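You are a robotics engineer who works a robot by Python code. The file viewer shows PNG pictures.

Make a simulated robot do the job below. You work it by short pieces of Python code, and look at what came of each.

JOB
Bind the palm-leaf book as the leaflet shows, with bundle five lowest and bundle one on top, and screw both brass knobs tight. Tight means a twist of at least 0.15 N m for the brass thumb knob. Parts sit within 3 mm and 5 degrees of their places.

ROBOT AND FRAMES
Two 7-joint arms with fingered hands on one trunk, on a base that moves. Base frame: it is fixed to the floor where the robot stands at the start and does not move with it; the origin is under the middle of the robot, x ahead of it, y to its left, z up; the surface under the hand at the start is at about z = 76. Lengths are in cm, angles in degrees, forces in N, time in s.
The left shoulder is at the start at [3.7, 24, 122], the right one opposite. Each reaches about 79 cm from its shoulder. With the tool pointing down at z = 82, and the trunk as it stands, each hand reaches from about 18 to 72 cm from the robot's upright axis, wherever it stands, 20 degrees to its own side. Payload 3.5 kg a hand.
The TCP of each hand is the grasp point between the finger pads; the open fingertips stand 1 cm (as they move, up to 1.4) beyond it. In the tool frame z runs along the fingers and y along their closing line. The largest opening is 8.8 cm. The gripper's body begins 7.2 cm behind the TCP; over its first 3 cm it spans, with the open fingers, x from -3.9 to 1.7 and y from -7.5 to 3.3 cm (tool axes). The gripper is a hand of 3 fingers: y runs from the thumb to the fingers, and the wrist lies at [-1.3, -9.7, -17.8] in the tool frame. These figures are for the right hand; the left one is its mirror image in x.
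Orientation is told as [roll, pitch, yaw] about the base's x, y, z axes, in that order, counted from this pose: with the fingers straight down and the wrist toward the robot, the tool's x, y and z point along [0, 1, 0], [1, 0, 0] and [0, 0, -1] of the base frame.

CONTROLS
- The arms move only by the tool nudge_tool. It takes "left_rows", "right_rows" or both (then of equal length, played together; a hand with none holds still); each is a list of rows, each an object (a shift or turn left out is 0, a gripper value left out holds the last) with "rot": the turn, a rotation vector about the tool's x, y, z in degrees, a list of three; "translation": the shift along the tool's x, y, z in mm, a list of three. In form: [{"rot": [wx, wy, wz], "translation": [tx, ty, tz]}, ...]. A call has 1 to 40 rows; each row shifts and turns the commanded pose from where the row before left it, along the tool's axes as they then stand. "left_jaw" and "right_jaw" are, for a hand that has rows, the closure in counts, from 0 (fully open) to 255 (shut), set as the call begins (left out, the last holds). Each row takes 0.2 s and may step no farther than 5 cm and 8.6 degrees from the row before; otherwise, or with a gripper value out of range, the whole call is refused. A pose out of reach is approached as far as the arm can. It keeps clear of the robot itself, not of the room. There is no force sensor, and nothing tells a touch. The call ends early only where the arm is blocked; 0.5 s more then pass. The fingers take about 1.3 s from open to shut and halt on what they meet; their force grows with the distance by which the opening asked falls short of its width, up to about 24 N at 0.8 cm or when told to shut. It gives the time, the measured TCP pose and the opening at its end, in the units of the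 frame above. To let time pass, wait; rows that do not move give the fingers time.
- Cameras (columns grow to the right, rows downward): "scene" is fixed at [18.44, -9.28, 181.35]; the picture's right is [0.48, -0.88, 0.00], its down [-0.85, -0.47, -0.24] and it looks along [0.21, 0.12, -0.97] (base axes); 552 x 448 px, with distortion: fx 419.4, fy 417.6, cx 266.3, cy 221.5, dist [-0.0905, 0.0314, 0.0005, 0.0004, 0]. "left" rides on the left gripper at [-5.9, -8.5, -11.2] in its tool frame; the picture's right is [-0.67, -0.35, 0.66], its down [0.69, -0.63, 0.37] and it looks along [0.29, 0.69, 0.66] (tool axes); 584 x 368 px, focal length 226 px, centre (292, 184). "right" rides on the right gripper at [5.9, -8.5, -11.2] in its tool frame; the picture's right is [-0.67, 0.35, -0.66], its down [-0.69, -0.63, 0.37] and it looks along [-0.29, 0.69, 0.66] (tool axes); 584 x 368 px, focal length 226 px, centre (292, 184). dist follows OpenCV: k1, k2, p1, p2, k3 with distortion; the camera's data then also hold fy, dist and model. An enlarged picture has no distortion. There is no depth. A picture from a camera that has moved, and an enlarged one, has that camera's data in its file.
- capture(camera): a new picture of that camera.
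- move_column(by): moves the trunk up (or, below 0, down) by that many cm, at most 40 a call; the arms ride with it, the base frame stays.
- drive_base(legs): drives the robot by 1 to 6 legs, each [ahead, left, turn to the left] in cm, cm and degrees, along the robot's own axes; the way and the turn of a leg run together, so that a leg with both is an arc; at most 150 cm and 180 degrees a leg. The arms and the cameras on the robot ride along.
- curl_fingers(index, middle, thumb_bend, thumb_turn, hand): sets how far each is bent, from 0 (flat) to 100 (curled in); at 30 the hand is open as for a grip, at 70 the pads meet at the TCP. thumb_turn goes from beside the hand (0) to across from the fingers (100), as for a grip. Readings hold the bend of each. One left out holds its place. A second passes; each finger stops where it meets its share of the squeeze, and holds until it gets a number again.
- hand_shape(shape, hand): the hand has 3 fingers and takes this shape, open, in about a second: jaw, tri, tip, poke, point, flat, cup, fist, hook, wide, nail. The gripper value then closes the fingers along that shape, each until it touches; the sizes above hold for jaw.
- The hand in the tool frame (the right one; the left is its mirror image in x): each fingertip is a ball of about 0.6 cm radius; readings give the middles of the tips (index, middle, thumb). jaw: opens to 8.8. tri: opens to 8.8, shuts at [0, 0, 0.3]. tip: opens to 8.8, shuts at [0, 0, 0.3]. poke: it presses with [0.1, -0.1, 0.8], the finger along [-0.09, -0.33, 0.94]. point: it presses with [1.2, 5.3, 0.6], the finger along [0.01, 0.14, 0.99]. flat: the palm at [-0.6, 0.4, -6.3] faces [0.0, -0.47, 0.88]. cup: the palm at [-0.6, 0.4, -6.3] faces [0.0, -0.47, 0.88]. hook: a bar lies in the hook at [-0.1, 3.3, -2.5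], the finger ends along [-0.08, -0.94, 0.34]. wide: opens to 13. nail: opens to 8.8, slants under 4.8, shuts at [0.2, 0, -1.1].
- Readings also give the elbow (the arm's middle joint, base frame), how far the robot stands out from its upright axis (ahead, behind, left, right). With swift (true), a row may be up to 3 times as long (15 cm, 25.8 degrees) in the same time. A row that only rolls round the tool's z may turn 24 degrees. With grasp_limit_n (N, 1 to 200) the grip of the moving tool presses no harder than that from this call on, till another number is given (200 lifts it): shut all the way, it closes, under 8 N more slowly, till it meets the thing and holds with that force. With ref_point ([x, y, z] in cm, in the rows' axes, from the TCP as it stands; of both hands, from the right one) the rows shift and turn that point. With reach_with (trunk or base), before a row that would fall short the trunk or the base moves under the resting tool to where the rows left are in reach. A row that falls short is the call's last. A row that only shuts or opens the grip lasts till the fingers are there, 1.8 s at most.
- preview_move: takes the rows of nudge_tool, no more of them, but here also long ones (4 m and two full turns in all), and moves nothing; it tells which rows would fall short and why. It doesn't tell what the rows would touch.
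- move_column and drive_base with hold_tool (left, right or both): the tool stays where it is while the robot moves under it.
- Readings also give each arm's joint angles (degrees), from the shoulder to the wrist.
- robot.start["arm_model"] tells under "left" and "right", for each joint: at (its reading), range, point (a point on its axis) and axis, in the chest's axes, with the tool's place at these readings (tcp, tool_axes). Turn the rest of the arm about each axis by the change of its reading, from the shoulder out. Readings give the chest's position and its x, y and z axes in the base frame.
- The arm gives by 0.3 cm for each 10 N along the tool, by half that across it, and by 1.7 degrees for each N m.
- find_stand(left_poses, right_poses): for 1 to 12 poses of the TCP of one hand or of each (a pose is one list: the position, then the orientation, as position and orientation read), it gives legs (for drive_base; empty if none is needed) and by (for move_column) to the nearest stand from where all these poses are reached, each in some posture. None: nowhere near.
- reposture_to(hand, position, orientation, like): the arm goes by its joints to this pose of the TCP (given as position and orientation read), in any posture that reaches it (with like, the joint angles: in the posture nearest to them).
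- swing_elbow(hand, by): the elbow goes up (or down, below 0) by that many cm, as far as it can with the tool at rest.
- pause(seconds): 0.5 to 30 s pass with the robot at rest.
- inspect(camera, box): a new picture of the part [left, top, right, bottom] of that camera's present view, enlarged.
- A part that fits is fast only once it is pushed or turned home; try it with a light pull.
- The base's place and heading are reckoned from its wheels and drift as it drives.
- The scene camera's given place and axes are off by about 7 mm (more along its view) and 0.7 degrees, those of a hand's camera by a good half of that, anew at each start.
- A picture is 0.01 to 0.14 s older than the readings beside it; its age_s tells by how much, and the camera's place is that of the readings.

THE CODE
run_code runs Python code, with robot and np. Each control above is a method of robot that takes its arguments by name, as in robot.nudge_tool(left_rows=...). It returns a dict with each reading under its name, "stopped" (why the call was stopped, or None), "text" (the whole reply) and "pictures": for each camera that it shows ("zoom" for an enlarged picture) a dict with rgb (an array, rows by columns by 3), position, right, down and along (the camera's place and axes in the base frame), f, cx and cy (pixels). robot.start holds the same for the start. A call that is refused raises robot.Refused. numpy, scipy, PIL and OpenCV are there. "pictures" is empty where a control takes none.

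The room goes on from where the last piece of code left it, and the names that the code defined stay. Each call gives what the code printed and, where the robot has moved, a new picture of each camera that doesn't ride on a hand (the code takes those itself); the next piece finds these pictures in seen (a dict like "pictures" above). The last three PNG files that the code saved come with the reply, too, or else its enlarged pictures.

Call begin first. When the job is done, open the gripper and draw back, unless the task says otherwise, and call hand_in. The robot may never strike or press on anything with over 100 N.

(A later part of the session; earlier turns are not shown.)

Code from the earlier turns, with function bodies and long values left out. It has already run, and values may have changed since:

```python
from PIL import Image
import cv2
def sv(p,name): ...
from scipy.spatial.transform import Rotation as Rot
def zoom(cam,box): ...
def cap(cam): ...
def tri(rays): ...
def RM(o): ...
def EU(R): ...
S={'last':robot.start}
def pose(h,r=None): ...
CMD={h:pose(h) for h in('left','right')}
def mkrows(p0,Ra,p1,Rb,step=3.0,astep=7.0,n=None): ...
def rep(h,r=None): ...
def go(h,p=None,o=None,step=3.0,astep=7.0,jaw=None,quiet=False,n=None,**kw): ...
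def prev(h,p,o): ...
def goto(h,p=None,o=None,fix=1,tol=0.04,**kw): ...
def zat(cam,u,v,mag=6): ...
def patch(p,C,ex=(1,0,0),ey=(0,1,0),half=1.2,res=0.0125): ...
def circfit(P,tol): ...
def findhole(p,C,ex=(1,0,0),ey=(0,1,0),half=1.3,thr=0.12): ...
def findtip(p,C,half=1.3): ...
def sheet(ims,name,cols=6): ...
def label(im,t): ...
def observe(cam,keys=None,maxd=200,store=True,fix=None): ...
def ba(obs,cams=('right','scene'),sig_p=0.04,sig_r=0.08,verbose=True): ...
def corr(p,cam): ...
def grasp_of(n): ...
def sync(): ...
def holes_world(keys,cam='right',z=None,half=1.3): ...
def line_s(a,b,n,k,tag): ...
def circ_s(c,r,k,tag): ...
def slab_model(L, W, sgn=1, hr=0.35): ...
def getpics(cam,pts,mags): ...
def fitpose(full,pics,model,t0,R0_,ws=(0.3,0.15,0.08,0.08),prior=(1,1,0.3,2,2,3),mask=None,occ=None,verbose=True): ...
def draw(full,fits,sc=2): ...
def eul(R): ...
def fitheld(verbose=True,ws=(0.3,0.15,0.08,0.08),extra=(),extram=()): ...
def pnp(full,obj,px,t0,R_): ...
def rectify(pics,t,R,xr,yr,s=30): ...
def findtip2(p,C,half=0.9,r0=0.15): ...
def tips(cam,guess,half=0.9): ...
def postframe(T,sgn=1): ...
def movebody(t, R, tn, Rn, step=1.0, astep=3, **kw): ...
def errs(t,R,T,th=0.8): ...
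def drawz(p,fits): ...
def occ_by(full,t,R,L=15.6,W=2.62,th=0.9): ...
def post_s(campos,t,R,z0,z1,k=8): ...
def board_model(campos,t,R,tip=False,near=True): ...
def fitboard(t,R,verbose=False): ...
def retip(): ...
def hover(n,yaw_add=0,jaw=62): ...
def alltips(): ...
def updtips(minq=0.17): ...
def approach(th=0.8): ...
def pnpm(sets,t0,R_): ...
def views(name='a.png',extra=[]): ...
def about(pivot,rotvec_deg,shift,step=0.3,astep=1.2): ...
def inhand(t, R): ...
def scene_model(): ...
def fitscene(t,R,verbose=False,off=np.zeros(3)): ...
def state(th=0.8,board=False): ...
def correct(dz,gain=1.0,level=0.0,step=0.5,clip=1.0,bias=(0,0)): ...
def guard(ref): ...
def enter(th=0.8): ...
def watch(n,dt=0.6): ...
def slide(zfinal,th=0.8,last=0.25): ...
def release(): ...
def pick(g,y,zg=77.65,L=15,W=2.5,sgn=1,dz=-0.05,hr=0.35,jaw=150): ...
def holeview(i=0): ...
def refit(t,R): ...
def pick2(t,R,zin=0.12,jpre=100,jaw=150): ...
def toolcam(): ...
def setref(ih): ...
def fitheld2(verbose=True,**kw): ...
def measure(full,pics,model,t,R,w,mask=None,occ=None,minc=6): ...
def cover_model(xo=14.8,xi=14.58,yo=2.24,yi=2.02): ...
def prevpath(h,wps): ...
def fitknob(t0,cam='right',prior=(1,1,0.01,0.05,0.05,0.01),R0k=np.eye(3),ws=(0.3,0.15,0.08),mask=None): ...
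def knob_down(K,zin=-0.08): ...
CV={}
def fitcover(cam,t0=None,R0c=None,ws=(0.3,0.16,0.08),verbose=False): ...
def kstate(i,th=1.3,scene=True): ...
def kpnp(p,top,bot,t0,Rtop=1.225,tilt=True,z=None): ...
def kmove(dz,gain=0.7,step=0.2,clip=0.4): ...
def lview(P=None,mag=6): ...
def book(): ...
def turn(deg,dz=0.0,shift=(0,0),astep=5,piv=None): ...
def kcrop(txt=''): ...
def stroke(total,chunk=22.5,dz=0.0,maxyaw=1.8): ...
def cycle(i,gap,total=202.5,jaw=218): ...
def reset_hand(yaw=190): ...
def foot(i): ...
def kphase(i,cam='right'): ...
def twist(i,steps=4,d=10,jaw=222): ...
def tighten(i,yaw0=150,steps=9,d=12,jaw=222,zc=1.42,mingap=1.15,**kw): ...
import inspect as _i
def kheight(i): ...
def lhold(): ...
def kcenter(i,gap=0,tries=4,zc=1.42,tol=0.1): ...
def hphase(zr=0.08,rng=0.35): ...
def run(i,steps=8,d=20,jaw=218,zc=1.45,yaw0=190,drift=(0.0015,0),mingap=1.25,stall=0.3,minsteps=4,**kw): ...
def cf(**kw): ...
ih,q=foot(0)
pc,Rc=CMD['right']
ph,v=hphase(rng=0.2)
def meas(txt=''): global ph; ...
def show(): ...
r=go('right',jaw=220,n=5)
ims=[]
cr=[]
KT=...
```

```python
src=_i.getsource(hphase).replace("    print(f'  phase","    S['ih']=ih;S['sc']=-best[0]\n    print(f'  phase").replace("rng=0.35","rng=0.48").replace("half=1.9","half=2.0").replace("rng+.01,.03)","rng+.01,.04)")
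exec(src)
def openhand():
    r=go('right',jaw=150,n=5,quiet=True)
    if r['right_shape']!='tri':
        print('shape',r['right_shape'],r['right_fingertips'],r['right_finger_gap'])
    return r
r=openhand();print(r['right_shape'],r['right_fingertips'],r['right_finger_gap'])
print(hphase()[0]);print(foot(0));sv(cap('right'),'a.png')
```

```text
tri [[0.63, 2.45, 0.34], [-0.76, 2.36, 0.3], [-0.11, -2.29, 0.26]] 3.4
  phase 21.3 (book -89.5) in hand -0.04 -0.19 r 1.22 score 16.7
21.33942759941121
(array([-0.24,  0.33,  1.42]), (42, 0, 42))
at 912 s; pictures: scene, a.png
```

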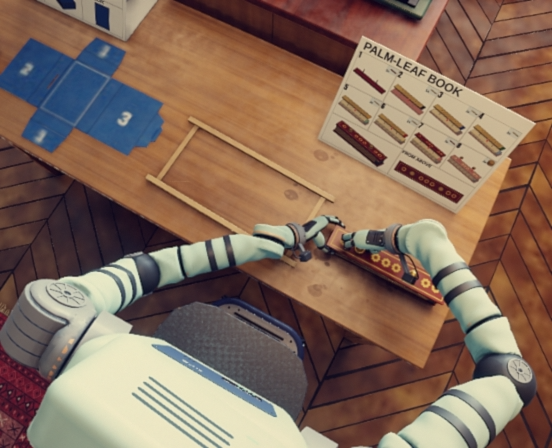

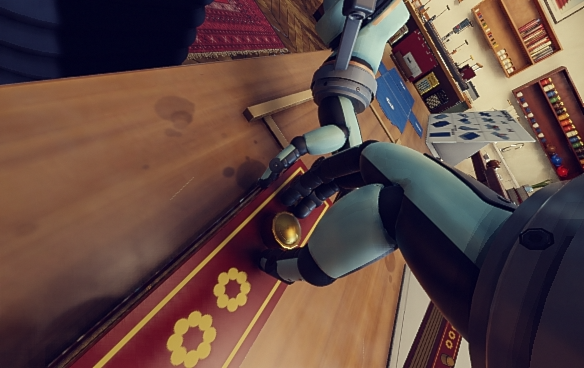

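```python
def tight2(i,yaw0=180,steps=10,d=10,jaw=220,zc=1.45,tt=95,xt=-0.05,x0=-0.15,minadv=1.5):
    global ph,ims,cr
    go('right',CMD['right'][0]+[0,0,0.05],jaw=150,n=5,quiet=True)
    reset_hand(yaw0)
    book();CV['right']=(CV['scene'][0]+[0.02,0.37,0.1],CV['scene'][1])
    kcenter(i,zc=zc);kheight(i)
    ph,v=hphase(rng=0.28)
    pc,Rc=CMD['right'];go('right',pc+Rc@np.array([S['ih'][0]-x0,0.5*(S['ih'][1]-0.05),0]),step=0.3,quiet=True)
    ph,v=hphase(rng=0.32);ims=[v];cr=[kcrop('open')];adv=[]
    r=go('right',jaw=jaw,n=5,quiet=True);print(r['right_fingertips'],r['right_finger_gap'])
    turn(-8,astep=4);cf(thumb_turn=tt);adv.append(meas('tt'))
    for k in range(steps):
        pc,Rc=CMD['right'];sh=Rc@np.array([np.clip(0.6*(S['ih'][0]-xt),-0.1,0.15),0,0])
        turn(-d,astep=5,shift=sh[:2]);adv.append(meas(f't{k}'))
        if S['last']['right_finger_gap']<1.2 or S['last']['stopped']:break
        if k>=3 and adv[-1]+adv[-2]<2*minadv:break
    print('advance',np.round(adv,1),'sum %.1f'%sum(adv),book());show();return adv
KT=1413
adv=tight2(0);KT+=sum(adv);print(KT)
```

```text
turn -> [45.35, -19.0, 83.34] [-0.1, 0.0, 141.1] 3.49 [[0.63, 2.45, 0.34], [-0.76, 2.36, 0.3], [-0.03, -2.56, 0.29]] 
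turn -> [45.45, -18.8, 83.35] [0.0, -0.2, -179.7] 3.49 [[0.63, 2.45, 0.34], [-0.76, 2.36, 0.3], [-0.03, -2.56, 0.29]] 
  center (79, 6, 80) post foot in hand [0.01 0.2  1.59] cmd z 82.98 meas 83.35
  center (79, 6, 80) post foot in hand [0.02 0.18 1.54] cmd z 82.87 meas 83.08
  center (78, 6, 78) post foot in hand [0.08 0.13 1.45] cmd z 82.81 meas 83.06
  knob rim height 1.351 lateral 0.06 n 31
  phase 21.2 (book -89.4) in hand 0.16 0.15 r 1.22 score 15.4
  phase 20.8 (book -89.4) in hand -0.04 -0.03 r 1.22 score 16.3
[[0.77, 1.49, 0.39], [-0.68, 1.49, 0.4], [0.01, -1.86, 0.34]] 1.81
turn -> [45.33, -19.02, 83.2] [0.0, 0.0, 172.6] 1.45 [[0.82, 1.39, 0.37], [-0.68, 1.49, 0.4], [-0.41, -1.82, 0.38]] 
{'thumb_turn': 95} -> [61.0, 62.0, 64.0, 100.0] [[0.82, 1.39, 0.37], [-0.68, 1.41, 0.28], [-0.21, -1.79, 0.29]] 1.92 fingers 
  phase 22.3 (book -89.4) in hand 0.05 -0.11 r 1.21 score 12.7
   >> tt adv -1.5
turn -> [45.3, -19.13, 83.29] [-0.2, -0.2, 162.7] 1.98 [[0.82, 1.39, 0.37], [-0.7, 1.52, 0.39], [-0.48, -1.88, 0.25]] 
  phase 19.8 (book -89.4) in hand -0.02 -0.09 r 1.21 score 13.8
   >> t0 adv 2.4
turn -> [45.14, -19.28, 83.32] [-0.3, 0.4, 152.6] 1.77 [[0.78, 1.35, 0.36], [-0.67, 1.6, 0.39], [-0.15, -1.83, 0.19]] 
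  phase 20.4 (book -89.4) in hand -0.15 -0.11 r 1.21 score 12.8
   >> t1 adv -0.5
turn -> [45.2, -19.38, 83.28] [-0.2, 0.0, 143.1] 1.71 [[0.78, 1.35, 0.36], [-0.65, 1.68, 0.41], [-0.15, -1.83, 0.19]] 
  phase 19.0 (book -89.5) in hand -0.28 -0.07 r 1.21 score 12.7
   >> t2 adv 1.4
turn -> [45.18, -19.34, 83.28] [0.0, 0.0, 133.0] 1.74 [[0.78, 1.35, 0.36], [-0.65, 1.68, 0.41], [0.02, -1.8, 0.31]] 
  phase 14.1 (book -89.5) in hand -0.30 -0.06 r 1.21 score 12.8
   >> t3 adv 4.9
turn -> [45.13, -19.22, 83.19] [0.1, 0.1, 123.0] 1.81 [[0.87, 1.28, 0.4], [-0.59, 1.65, 0.32], [0.07, -1.75, 0.32]] 
  phase 10.7 (book -89.6) in hand -0.29 -0.04 r 1.21 score 12.5
   >> t4 adv 3.4
turn -> [45.28, -19.14, 83.15] [-0.2, -0.1, 112.7] 1.7 [[0.84, 1.42, 0.38], [-0.72, 1.64, 0.42], [0.35, -1.73, 0.24]] 
  phase 10.4 (book -89.6) in hand -0.14 -0.05 r 1.22 score 13.3
   >> t5 adv 0.4
turn -> [45.29, -19.11, 83.15] [0.1, -0.1, 102.9] 1.63 [[0.84, 1.42, 0.38], [-0.72, 1.64, 0.42], [0.35, -1.73, 0.24]] 
  phase 9.7 (book -89.6) in hand -0.12 -0.03 r 1.21 score 13.4
   >> t6 adv 0.7
advance [-1.5  2.4 -0.5  1.4  4.9  3.4  0.4  0.7] sum 11.1 (array([ 45.63, -27.56,  81.75]), np.float64(-89.61949898597355), (92, 15, 122))
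1424.1148256177505
at 927 s; pictures: scene, a.png, b.png
```

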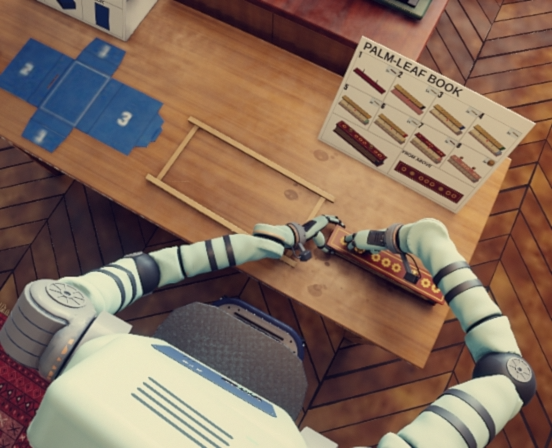

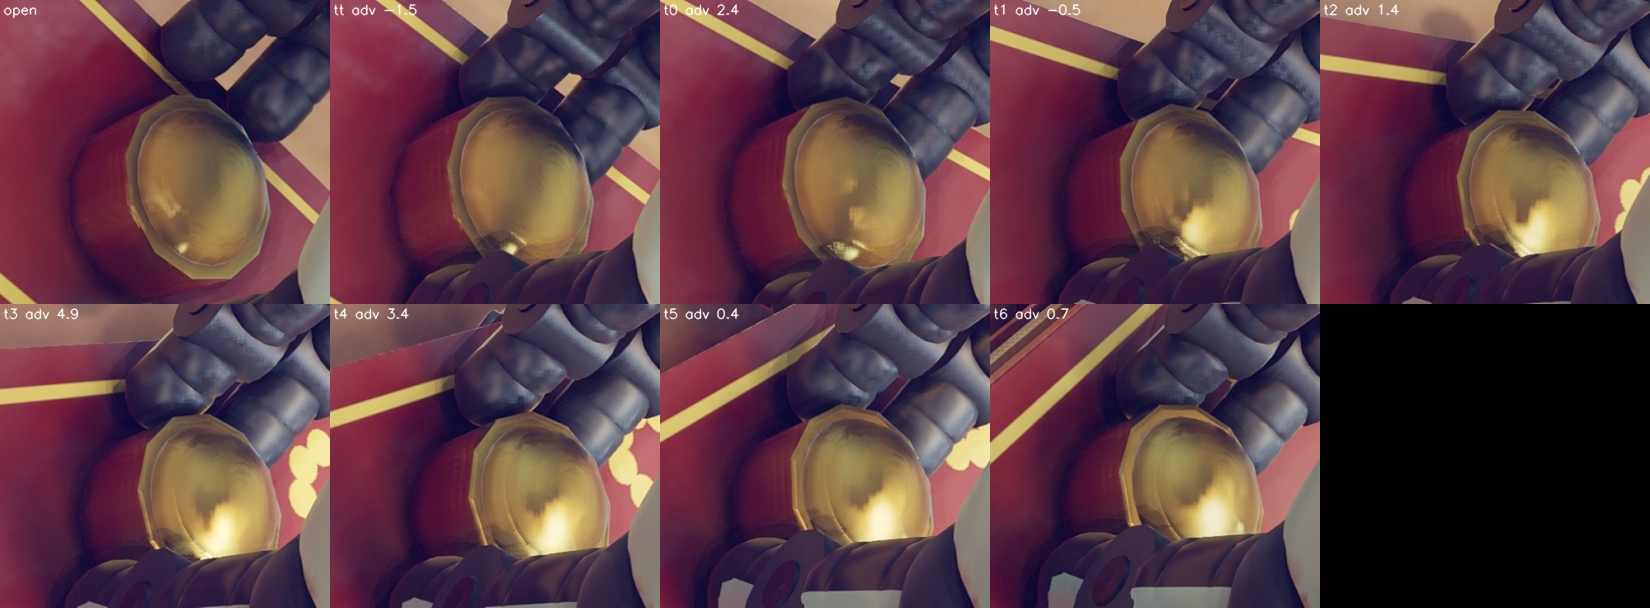

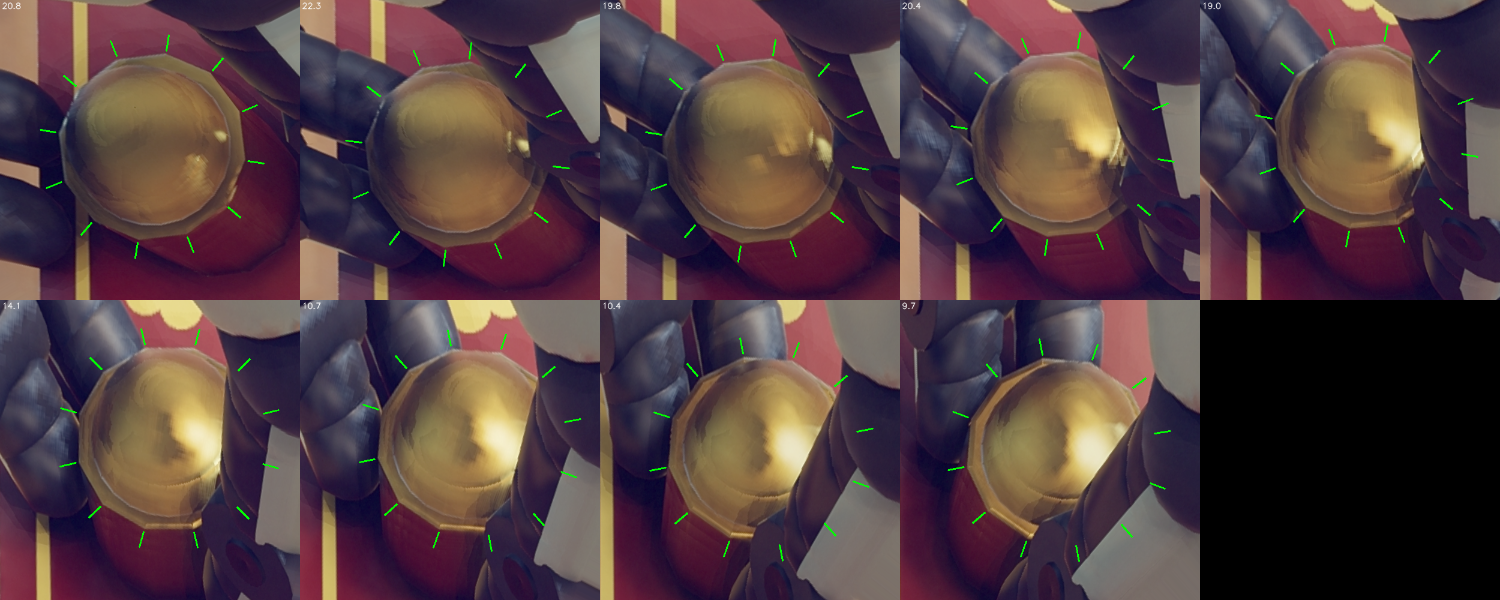

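```python
print(book())
go('left',jaw=55,n=5);print(book())
ims=[];cr=[];meas('free')
for k in range(4):
    turn(-5,astep=5);meas(f'f{k}');b=book();print(b)
    if b[1]<-93.5 or S['last']['right_finger_gap']<1.2:break
show()
```

```text
(array([ 45.63, -27.56,  81.75]), np.float64(-89.61794028675658), (95, 15, 120))
left t 929.2 pos [45.51, -13.81, 79.23] ori [-50.2, 0.0, 3.1] gap 6.98 cmd [ 45.32 -13.86  79.14] [-50.     0.     3.15] j [21.6, 9.1, -43.9, 81.0, 19.3, -32.3, 80.4]  
(array([ 45.64, -27.56,  81.75]), np.float64(-89.59932098750305), (84, 14, 113))
  phase 9.9 (book -89.6) in hand -0.19 0.00 r 1.22 score 8.2
   >> free adv -0.2
turn -> [45.31, -19.17, 83.11] [0.1, -0.2, 97.8] 0.53 [[0.64, 0.99, 0.33], [-0.74, 1.42, 0.31], [0.83, -1.01, 0.25]] 
  phase 9.8 (book -89.5) in hand -0.19 0.06 r 1.21 score 8.5
   >> f0 adv 0.1
(array([ 45.64, -27.56,  81.75]), np.float64(-89.54731295154286), (80, 15, 106))
at 930 s; pictures: scene, a.png, b.png
```

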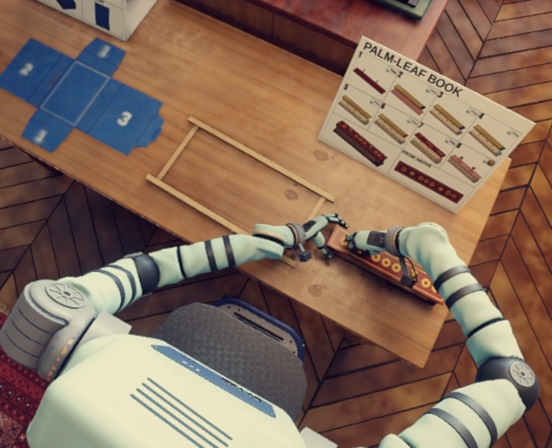

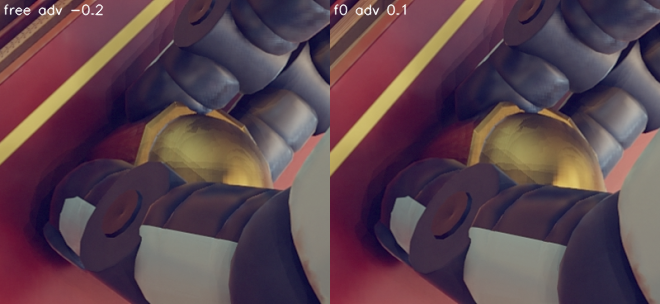

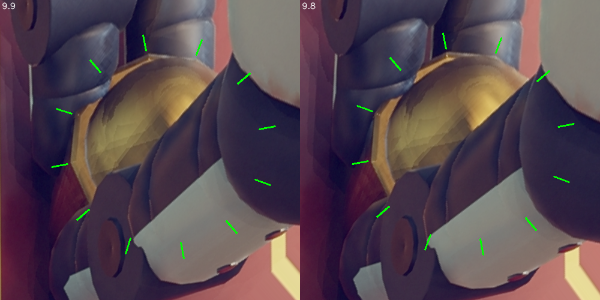

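```python
go('right',CMD['right'][0]+[0,0,0.05],jaw=150,n=5,quiet=True)
reset_hand(175)
book();CV['right']=(CV['scene'][0]+[0.02,0.37,0.1],CV['scene'][1])
kcenter(0,zc=1.47)
ph,v=hphase(rng=0.28);ims=[v];cr=[kcrop('open')]
r=go('right',jaw=220,n=5,quiet=True);print(r['right_fingertips'],r['right_finger_gap'],book())
turn(-10,astep=5);meas('10');print(book())
cf(thumb_turn=96);meas('tt');print(book())
for k in range(4):
    turn(-6,astep=3);meas(f'f{k}');b=book();print(b)
    if b[1]<-93.5 or S['last']['right_finger_gap']<1.2:break
show()
```

```text
turn -> [45.44, -19.1, 83.26] [-0.2, -0.3, 136.6] 3.69 [[0.69, 2.41, 0.25], [-0.66, 2.42, 0.36], [-0.03, -2.45, 0.18]] 
turn -> [45.63, -19.01, 83.22] [-0.1, -0.1, 175.5] 3.69 [[0.69, 2.41, 0.25], [-0.66, 2.42, 0.36], [-0.03, -2.45, 0.18]] 
  center (74, 5, 74) post foot in hand [-0.04  0.11  1.46] cmd z 82.96 meas 83.22
  phase 10.1 (book -89.5) in hand 0.03 0.09 r 1.21 score 16.1
[[0.82, 1.52, 0.31], [-0.8, 1.36, 0.27], [0.0, -1.38, 0.25]] 1.71 (array([ 45.63, -27.57,  81.75]), np.float64(-89.52524780381538), (84, 14, 96))
turn -> [45.48, -19.2, 83.28] [-0.2, 0.0, 165.4] 1.69 [[0.8, 1.46, 0.3], [-0.7, 1.32, 0.23], [-0.34, -1.56, 0.2]] 
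  phase 9.8 (book -89.5) in hand -0.01 0.03 r 1.21 score 11.6
   >> 10 adv 0.3
(array([ 45.63, -27.57,  81.75]), np.float64(-89.53335691927622), (92, 14, 103))
{'thumb_turn': 96} -> [62.0, 65.0, 61.0, 99.0] [[0.8, 1.46, 0.3], [-0.65, 1.27, 0.39], [0.45, -1.61, 0.21]] 1.57 fingers 
  phase 1.6 (book -89.7) in hand 0.26 -0.05 r 1.21 score 11.4
   >> tt adv 8.2
(array([ 45.58, -27.74,  81.75]), np.float64(-89.66968754480426), (95, 15, 103))
turn -> [45.53, -18.96, 83.07] [-0.4, -0.1, 159.8] 1.57 [[0.8, 1.46, 0.3], [-0.65, 1.27, 0.39], [0.45, -1.61, 0.21]] 
  phase 26.1 (book -89.7) in hand 0.28 -0.03 r 1.21 score 11.6
   >> f0 adv 5.5
(array([ 45.58, -27.74,  81.75]), np.float64(-89.69349607342903), (101, 14, 106))
turn -> [45.51, -18.98, 83.11] [0.0, 0.1, 153.8] 1.57 [[0.8, 1.46, 0.3], [-0.65, 1.27, 0.39], [0.45, -1.61, 0.21]] 
  phase 20.2 (book -89.7) in hand 0.30 -0.05 r 1.20 score 10.9
   >> f1 adv 6.0
(array([ 45.52, -27.75,  81.75]), np.float64(-89.72331331487675), (106, 14, 110))
turn -> [45.55, -19.0, 83.11] [0.1, 0.0, 147.9] 1.57 [[0.8, 1.46, 0.3], [-0.65, 1.27, 0.39], [0.45, -1.61, 0.21]] 
  phase 15.4 (book -89.7) in hand 0.31 -0.05 r 1.20 score 10.8
   >> f2 adv 4.8
(array([ 45.52, -27.77,  81.75]), np.float64(-89.7257800042374), (106, 14, 113))
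turn -> [45.57, -19.02, 83.1] [0.1, 0.0, 141.9] 1.57 [[0.8, 1.46, 0.3], [-0.65, 1.27, 0.39], [0.45, -1.61, 0.21]] 
  phase 8.9 (book -89.7) in hand 0.33 -0.05 r 1.21 score 11.3
   >> f3 adv 6.5
(array([ 45.48, -27.79,  81.75]), np.float64(-89.75681503074665), (113, 14, 121))
at 943 s; pictures: scene, a.png, b.png
```

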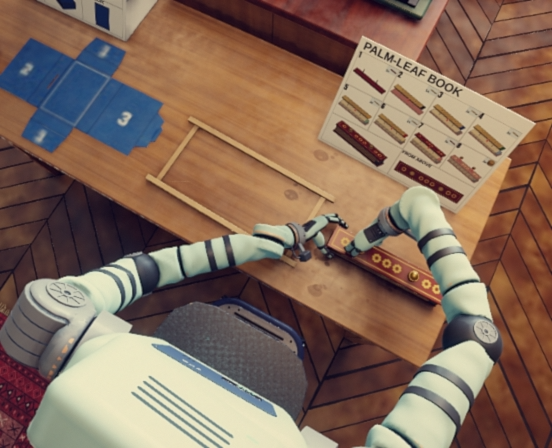

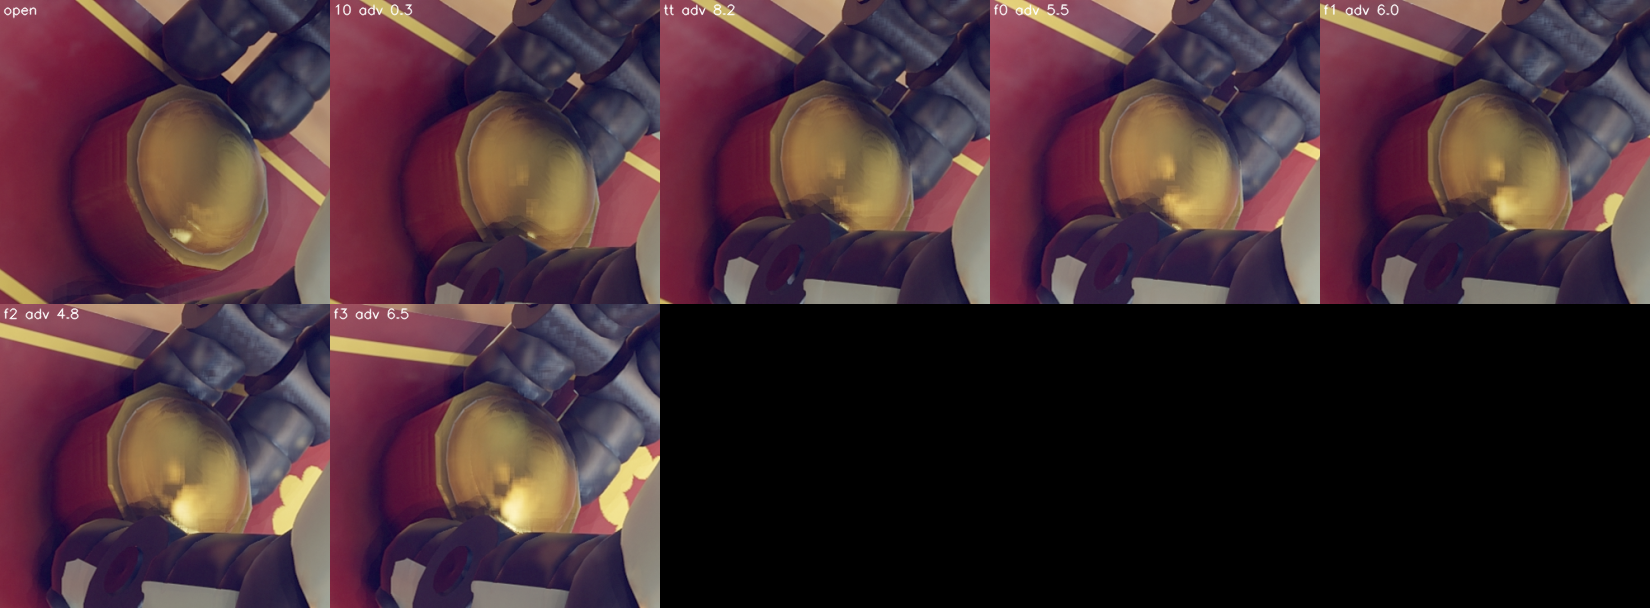

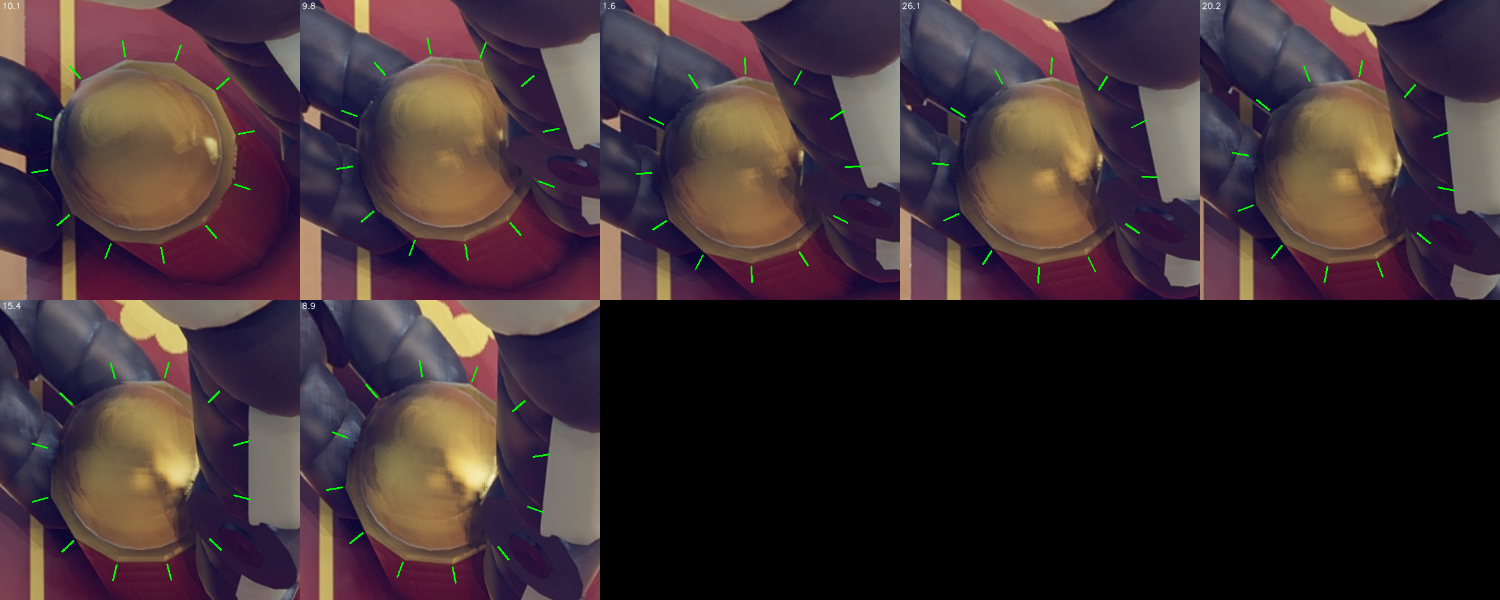

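```python
KT+=31.3;ims=[];cr=[];adv=[]
for k in range(10):
    turn(-10,astep=3.5);a=meas(f'f{k}');adv.append(a);KT+=a;b=book();print(b)
    if b[1]<-92.5 or S['last']['right_finger_gap']<1.2 or a<2:break
print(np.round(adv,1),KT);show()
```

```text
turn -> [45.65, -19.26, 83.3] [0.1, -0.2, 131.9] 1.57 [[0.77, 1.44, 0.34], [-0.65, 1.27, 0.39], [0.47, -1.53, 0.2]] 
  phase 29.5 (book -89.8) in hand 0.34 -0.03 r 1.20 score 11.6
   >> f0 adv 9.3
(array([ 45.5 , -27.84,  81.75]), np.float64(-89.77711348505815), (112, 14, 123))
turn -> [45.64, -19.31, 83.29] [-0.2, -0.3, 122.0] 1.57 [[0.77, 1.44, 0.34], [-0.65, 1.27, 0.39], [0.45, -1.57, 0.19]] 
  phase 22.2 (book -89.8) in hand 0.35 -0.01 r 1.21 score 12.0
   >> f1 adv 7.3
(array([ 45.48, -27.84,  81.75]), np.float64(-89.78506717678437), (113, 14, 126))
turn -> [45.61, -19.29, 83.32] [0.0, -0.2, 112.0] 1.58 [[0.77, 1.44, 0.34], [-0.65, 1.27, 0.39], [0.45, -1.57, 0.19]] 
  phase 13.5 (book -89.8) in hand 0.37 -0.01 r 1.21 score 12.2
   >> f2 adv 8.8
(array([ 45.42, -27.84,  81.75]), np.float64(-89.75091790743022), (105, 14, 116))
turn -> [45.72, -19.37, 83.19] [-0.1, -0.1, 101.7] 1.57 [[0.77, 1.44, 0.34], [-0.65, 1.27, 0.39], [0.45, -1.57, 0.19]] 
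  phase 5.1 (book -89.8) in hand 0.39 -0.03 r 1.21 score 12.6
   >> f3 adv 8.4
(array([ 45.45, -27.84,  81.75]), np.float64(-89.77889016902134), (105, 15, 118))
turn -> [45.55, -19.37, 83.26] [0.1, 0.0, 92.0] 1.58 [[0.77, 1.44, 0.34], [-0.65, 1.27, 0.39], [0.45, -1.57, 0.19]] 
  phase 27.1 (book -89.8) in hand 0.42 -0.06 r 1.22 score 12.4
   >> f4 adv 8.0
(array([ 45.35, -27.82,  81.75]), np.float64(-89.75314797217531), (93, 14, 108))
turn -> [45.44, -19.35, 83.28] [-0.2, -0.1, 81.8] 1.59 [[0.77, 1.44, 0.34], [-0.65, 1.27, 0.39], [0.45, -1.57, 0.19]] 
  phase 18.6 (book -89.8) in hand 0.38 -0.04 r 1.20 score 13.2
   >> f5 adv 8.5
(array([ 45.37, -27.66,  81.75]), np.float64(-89.83345214528809), (76, 14, 95))
turn -> [45.56, -19.25, 83.08] [0.1, -0.1, 71.9] 1.32 [[0.75, 1.34, 0.31], [-0.72, 1.2, 0.36], [0.93, -1.51, 0.24]] 
  phase 17.9 (book -90.1) in hand 0.18 -0.10 r 1.20 score 11.8
   >> f6 adv 0.7
(array([ 45.43, -27.64,  81.75]), np.float64(-90.06391805100752), (66, 14, 77))
[9.3 7.3 8.8 8.4 8.  8.5 0.7] 1506.3797020322484
at 949 s; pictures: scene, a.png, b.png
```

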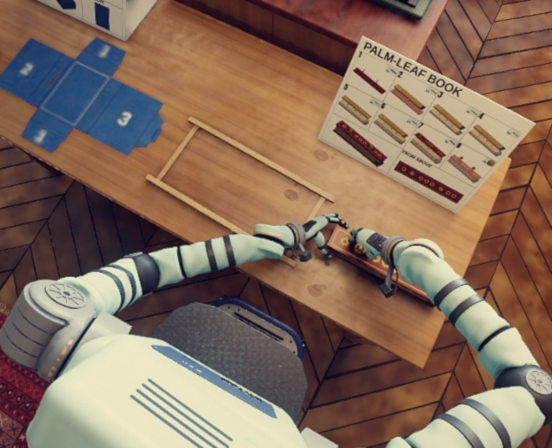

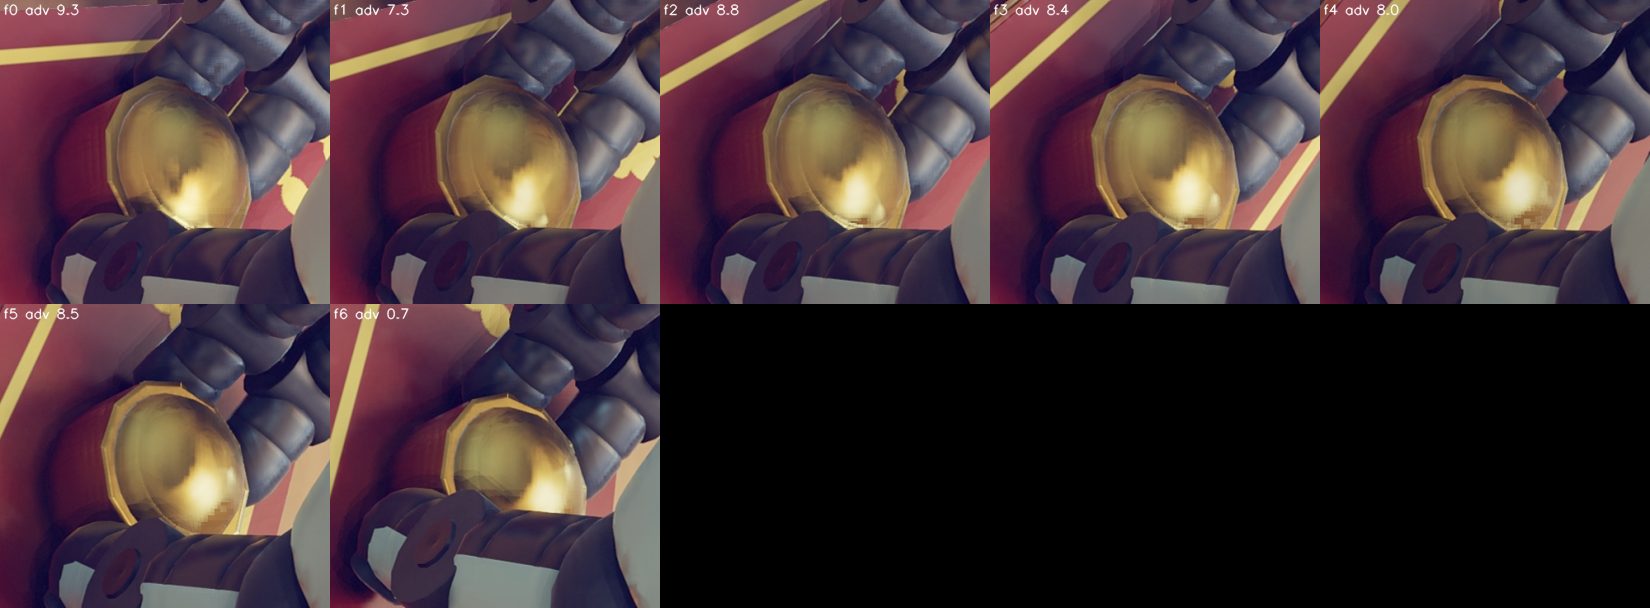

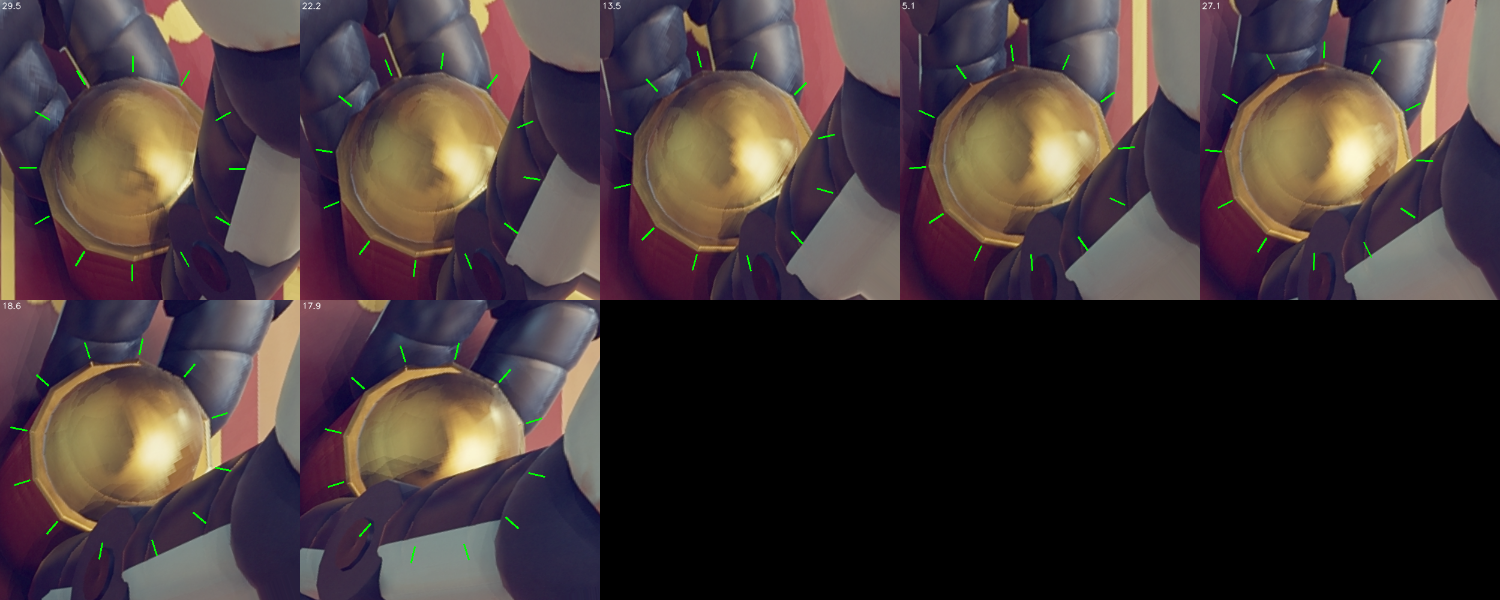

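```python
from scipy.optimize import least_squares
BOX=[[x,y,x+146,y+92] for x in(0,146,292,438) for y in(0,92,184,276) if not(x>=292 and y>=184)]
def snap():
    f=cap('right');return dict(full=f,z=[zoom('right',b) for b in BOX])
def camrays(z,full,pts):
    d=np.c_[(pts[:,0]-z['cx'])/z['f'],(pts[:,1]-z['cy'])/z['f'],np.ones(len(pts))]
    Rz=np.array([z['right'],z['down'],z['along']]).T;Rf=np.array([full['right'],full['down'],full['along']]).T
    d=d@Rz.T@Rf;return d/np.linalg.norm(d,axis=1,keepdims=True)
HM=np.array([[245,290],[250,245],[278,190],[330,150],[365,135],[460,165],[584,160],[584,368],[420,368],[390,260],[330,295]])
def deflect(A,B,vis=None):
    full=A['full'];Rf=np.array([full['right'],full['down'],full['along']]).T;C=np.array(full['position'])
    P=[];Q=[];D=[]
    for za,zb in zip(A['z'],B['z']):
        ga=cv2.GaussianBlur(cv2.cvtColor(za['rgb'],cv2.COLOR_RGB2GRAY),(0,0),1.2);gb=cv2.GaussianBlur(cv2.cvtColor(zb['rgb'],cv2.COLOR_RGB2GRAY),(0,0),1.2)
        gb=np.clip(gb*(ga.mean()/gb.mean()),0,255).astype(np.uint8)
        p=cv2.goodFeaturesToTrack(ga,60,0.02,14,blockSize=9)
        if p is None:continue
        lk=dict(winSize=(41,41),maxLevel=3,criteria=(3,50,0.005),minEigThreshold=2e-4)
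        q,st,_=cv2.calcOpticalFlowPyrLK(ga,gb,p,None,**lk);pb,st2,_=cv2.calcOpticalFlowPyrLK(gb,ga,q,None,**lk)
        ok=(st[:,0]>0)&(st2[:,0]>0)&(np.linalg.norm(pb-p,axis=2)[:,0]<0.2);p=p[ok,0];q=q[ok,0]
        ok=(p[:,0]>25)&(p[:,0]<ga.shape[1]-25)&(p[:,1]>25)&(p[:,1]<ga.shape[0]-25);p=p[ok];q=q[ok]
        if len(p):P.append(camrays(za,full,p));Q.append(camrays(za,full,q))
    P=np.vstack(P);Q=np.vstack(Q);uv=np.c_[292+226*P[:,0]/P[:,2],184+226*P[:,1]/P[:,2]]
    keep=np.array([cv2.pointPolygonTest(HM,(float(a),float(b)),True)<-8 for a,b in uv]);P=P[keep];Q=Q[keep];uv=uv[keep]
    W=P@Rf.T;dep=np.full(len(P),250.);kind=np.zeros(len(P),int);t,R=CV['scene']
    for j,w in enumerate(W):
        if w[2]<-0.05:
            dep[j]=min(250,C[2]/-w[2]);X=C+w*(C[2]-75.8)/-w[2]
            if 27<X[0]<75 and -41<X[1]<70:dep[j]=(C[2]-75.8)/-w[2];kind[j]=1
            X=C+w*(C[2]-81.85)/-w[2];l=R.T@(X-t-[0,0.37,0])
            if abs(l[0])<14.5 and abs(l[1])<2.7:dep[j]=(C[2]-81.85)/-w[2];kind[j]=2
    pt,Rt=toolcam();X=(C+W*dep[:,None]-pt)@Rt;c=(C-pt)@Rt;Qt=Q@Rf.T@Rt
    def res(x):
        Y=(X-x[3:])@Rot.from_rotvec(np.radians(x[:3])).as_matrix()-c;Y/=np.linalg.norm(Y,axis=1,keepdims=True)
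        return np.degrees(Y-Qt).ravel()
    s=least_squares(res,np.zeros(6),loss='soft_l1',f_scale=0.03);s=least_squares(res,s.x,loss='cauchy',f_scale=0.015)
    e=np.linalg.norm(res(s.x).reshape(-1,3),axis=1);inl=e<0.04
    print('  spring-back rot (tool xyz, deg)',np.round(s.x[:3],3).tolist(),'shift',np.round(s.x[3:],3).tolist(),'inliers far/table/cover',[f'{int((inl&(kind==k)).sum())}/{int((kind==k).sum())}' for k in range(3)])
    if vis:
        im=cv2.resize(full['rgb'],None,fx=2,fy=2)
        for (a,b),i_,k in zip(uv,inl,kind):cv2.circle(im,(int(2*a),int(2*b)),3,[(0,255,0),(0,255,255),(255,255,0)][k] if i_ else(255,0,0),-1)
        Image.fromarray(im).save(vis)
    return s.x
A=snap();A2=snap();deflect(A,A2)
cf(index=52,middle=52,thumb_bend=52);B=snap();deflect(A,B,'a.png');print(S['last']['right_position'],S['last']['right_orientation'])
cf(index=48,middle=48,thumb_bend=48,thumb_turn=100);B2=snap();deflect(B,B2)
```

```text
spring-back rot (tool xyz, deg) [0.001, -0.001, -0.001] shift [0.0, -0.0, -0.001] inliers far/table/cover ['124/124', '111/113', '43/43']
{'index': 52, 'middle': 52, 'thumb_bend': 52} -> [52.0, 52.0, 51.0, 97.0] [[0.49, 2.59, 0.3], [-0.96, 2.54, 0.32], [0.48, -2.75, 0.17]] 3.81 fingers 
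  spring-back rot (tool xyz, deg) [0.019, 0.003, 0.225] shift [-0.054, 0.064, 0.063] inliers far/table/cover ['114/118', '72/106', '28/31']
[45.6, -19.05, 83.19] [0.2, -0.1, 71.7]
{'index': 48, 'middle': 48, 'thumb_bend': 48, 'thumb_turn': 100} -> [48.0, 48.0, 49.0, 100.0] [[0.51, 2.98, 0.31], [-0.86, 3.03, 0.23], [0.01, -3.09, 0.28]] 4.62 fingers 
  spring-back rot (tool xyz, deg) [0.008, -0.008, 0.003] shift [0.006, 0.013, 0.013] inliers far/table/cover ['124/124', '101/105', '13/33']
at 952 s; pictures: scene, a.png
```

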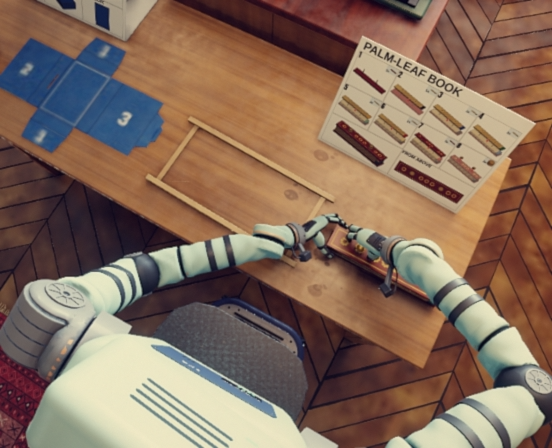

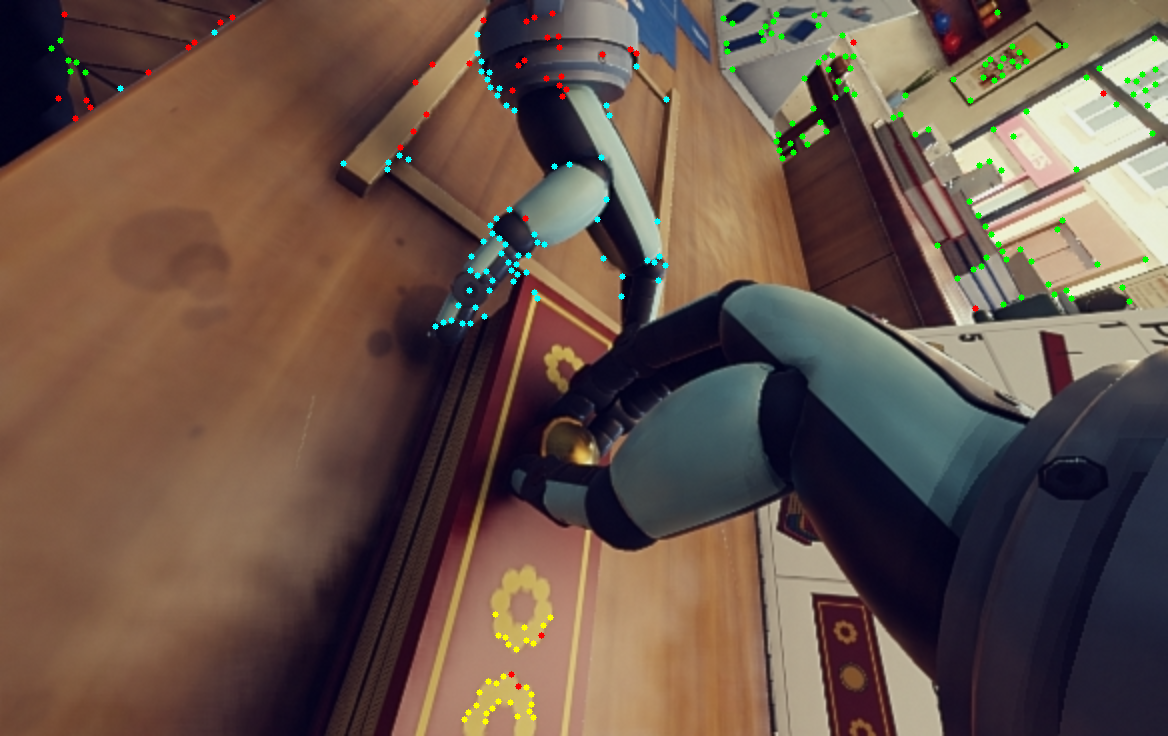

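```python
def release_measure():
    A=snap();cf(index=52,middle=52,thumb_bend=52);B=snap();x=deflect(A,B)
    F=-x[3:]/np.array([0.015,0.015,0.03]);print('   ==> torque %.3f N m; force on hand (tool) %s'%(x[2]/1.7,np.round(F,1)));return x[2]/1.7
def grip(i,yaw0=178,zc=1.48,jaw=220,x0=0.03):
    global ph,ims,cr
    go('right',CMD['right'][0]+[0,0,0.05],jaw=150,n=5,quiet=True)
    reset_hand(yaw0)
    book();CV['right']=(CV['scene'][0]+[0.02,0.37,0.1],CV['scene'][1])
    kcenter(i,zc=zc,tries=5)
    ph,v=hphase(rng=0.28);ims=[v];cr=[kcrop('open')]
    r=go('right',jaw=jaw,n=5,quiet=True);T=np.array(r['right_fingertips']);print('gripped',T.tolist(),r['right_finger_gap'],'span %.2f'%(T[:2,1].mean()-T[2,1]))
    return T[:2,1].mean()-T[2,1]
def twist(steps,d=6,need=None):
    adv=[]
    for k in range(steps):
        turn(-d,astep=3);a=meas(f'f{k}');adv.append(a)
        if S['last']['right_finger_gap']<1.2 or S['last']['stopped'] or book()[1]<-95:break
        if need and sum(adv)>need:break
    print('advance',np.round(adv,1),book());return sum(adv)
sp=grip(0)
turn(-10,astep=5);KT+=meas('10')
cf(thumb_turn=96);KT+=meas('tt')
KT+=twist(4,need=6)
tq=release_measure();KT+=meas('rel');print(KT);show()
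```

```text
turn -> [45.58, -18.98, 83.22] [0.1, -0.4, 125.0] 3.59 [[0.67, 2.42, 0.36], [-0.75, 2.43, 0.32], [-0.08, -2.55, 0.32]] 
turn -> [45.75, -19.14, 83.3] [-0.1, -0.3, 178.5] 3.59 [[0.67, 2.42, 0.36], [-0.75, 2.43, 0.32], [-0.08, -2.55, 0.32]] 
Traceback (most recent call last):
  File "code108", line 5, in foot
    t,R,q,full,pics,f=fitcover('right');CV['right']=(t,R)
                      ~~~~~~~~^^^^^^^^^
  File "code87", line 10, in fitcover
    t,R,M,r=fitpose(full,pics,CM,t0+R0c@np.array([d[0],d[1],0]),R0c@Rot.from_euler('z',a,degrees=True).as_matrix(),ws=ws if cam!='scene' else(0.4,0.2,0.14),prior=pr,mask=HM if cam=='right' else None,verbose=False)
            ~~~~~~~^^^^^^^^^^^^^^^^^^^^^^^^^^^^^^^^^^^^^^^^^^^^^^^^^^^^^^^^^^^^^^^^^^^^^^^^^^^^^^^^^^^^^^^^^^^^^^^^^^^^^^^^^^^^^^^^^^^^^^^^^^^^^^^^^^^^^^^^^^^^^^^^^^^^^^^^^^^^^^^^^^^^^^^^^^^^^^^^^^^^^^^^^^^^^^^^^^
  File "code17", line 52, in fitpose
    M=measure(full,pics,model,t,R,w,mask,occ)
  File "code77", line 6, in measure
    if mask is not None and mask[int(v),int(u)]:continue
                            ~~~~^^^^^^^^^^^^^^^
IndexError: index 303 is out of bounds for axis 0 with size 11
at 958 s; pictures: scene, 5732_zoom.png, 5733_zoom.png, 5734_zoom.png
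```

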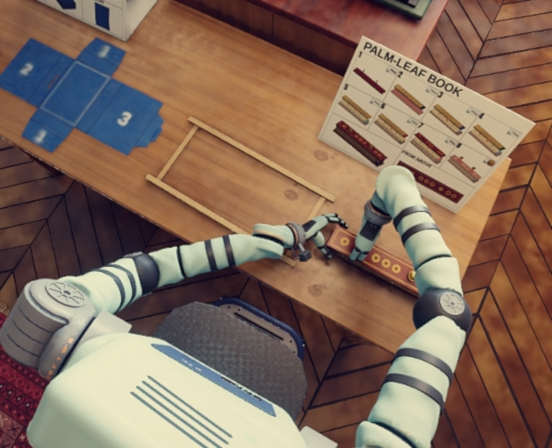

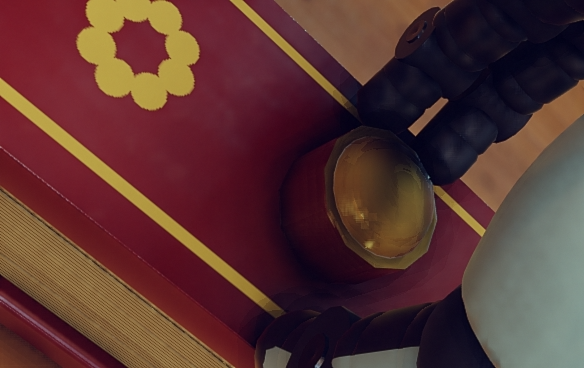

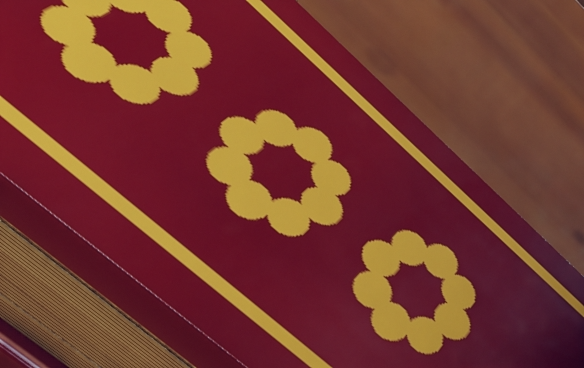

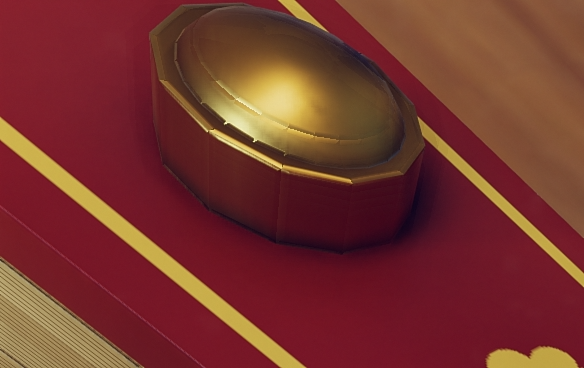

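```python
HPOLY=HM.copy()
exec(_i.getsource(deflect).replace('pointPolygonTest(HM,','pointPolygonTest(HPOLY,'))
m=np.zeros((368,584),np.uint8)
cv2.fillPoly(m,[np.array([[246,285],[250,250],[268,215],[278,188],[330,150],[365,135],[460,165],[520,200],[584,170],[584,368],[462,368],[390,262],[330,295],[290,295]],np.int32)],1);HM=m>0
sp=grip(0)
turn(-10,astep=5);KT+=meas('10')
cf(thumb_turn=96);KT+=meas('tt')
KT+=twist(4,need=6)
tq=release_measure();KT+=meas('rel');print(KT);show()
```

```text
center (64, 0, 64) post foot in hand [0.44 0.4  1.64] cmd z 83.16 meas 83.31
  center (71, 4, 71) post foot in hand [-0.34  0.03  1.56] cmd z 83.04 meas 83.28
  center (67, 4, 67) post foot in hand [-0.09  0.04  1.49] cmd z 82.98 meas 83.16
  phase 19.1 (book -90.1) in hand -0.01 -0.00 r 1.21 score 16.4
gripped [[0.81, 1.53, 0.31], [-0.75, 1.41, 0.25], [0.02, -1.42, 0.26]] 1.74 span 2.89
turn -> [45.41, -19.13, 83.16] [-0.3, -0.1, 168.5] 1.79 [[0.81, 1.53, 0.31], [-0.75, 1.41, 0.25], [-0.29, -1.32, 0.22]] 
  phase 18.2 (book -90.1) in hand -0.02 0.08 r 1.21 score 11.4
   >> 10 adv 0.9
{'thumb_turn': 96} -> [62.0, 64.0, 62.0, 100.0] [[0.81, 1.53, 0.31], [-0.74, 1.38, 0.17], [0.24, -1.49, 0.19]] 1.57 fingers 
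  phase 17.0 (book -90.1) in hand 0.17 0.10 r 1.21 score 9.9
   >> tt adv 1.2
turn -> [45.44, -19.2, 83.24] [-0.1, -0.2, 162.9] 1.16 [[0.81, 1.53, 0.31], [-0.74, 1.38, 0.17], [0.89, -1.22, 0.21]] 
  phase 12.6 (book -90.1) in hand 0.03 0.05 r 1.20 score 8.9
   >> f0 adv 4.4
advance [4.4] (array([ 45.36, -27.7 ,  81.75]), np.float64(-90.06830421421158), (94, 14, 105))
{'index': 52, 'middle': 52, 'thumb_bend': 52} -> [52.0, 52.0, 51.0, 97.0] [[0.59, 2.53, 0.2], [-0.94, 2.55, 0.31], [0.46, -2.85, 0.29]] 3.87 fingers 
  spring-back rot (tool xyz, deg) [-0.054, 0.062, 0.365] shift [-0.085, -0.028, -0.034] inliers far/table/cover ['125/134', '1/5', '92/92']
   ==> torque 0.214 N m; force on hand (tool) [5.7 1.9 1.1]
  phase 12.3 (book -90.1) in hand 0.13 0.05 r 1.20 score 15.6
   >> rel adv 0.3
1513.1778400787875
at 967 s; pictures: scene, a.png, b.png
```

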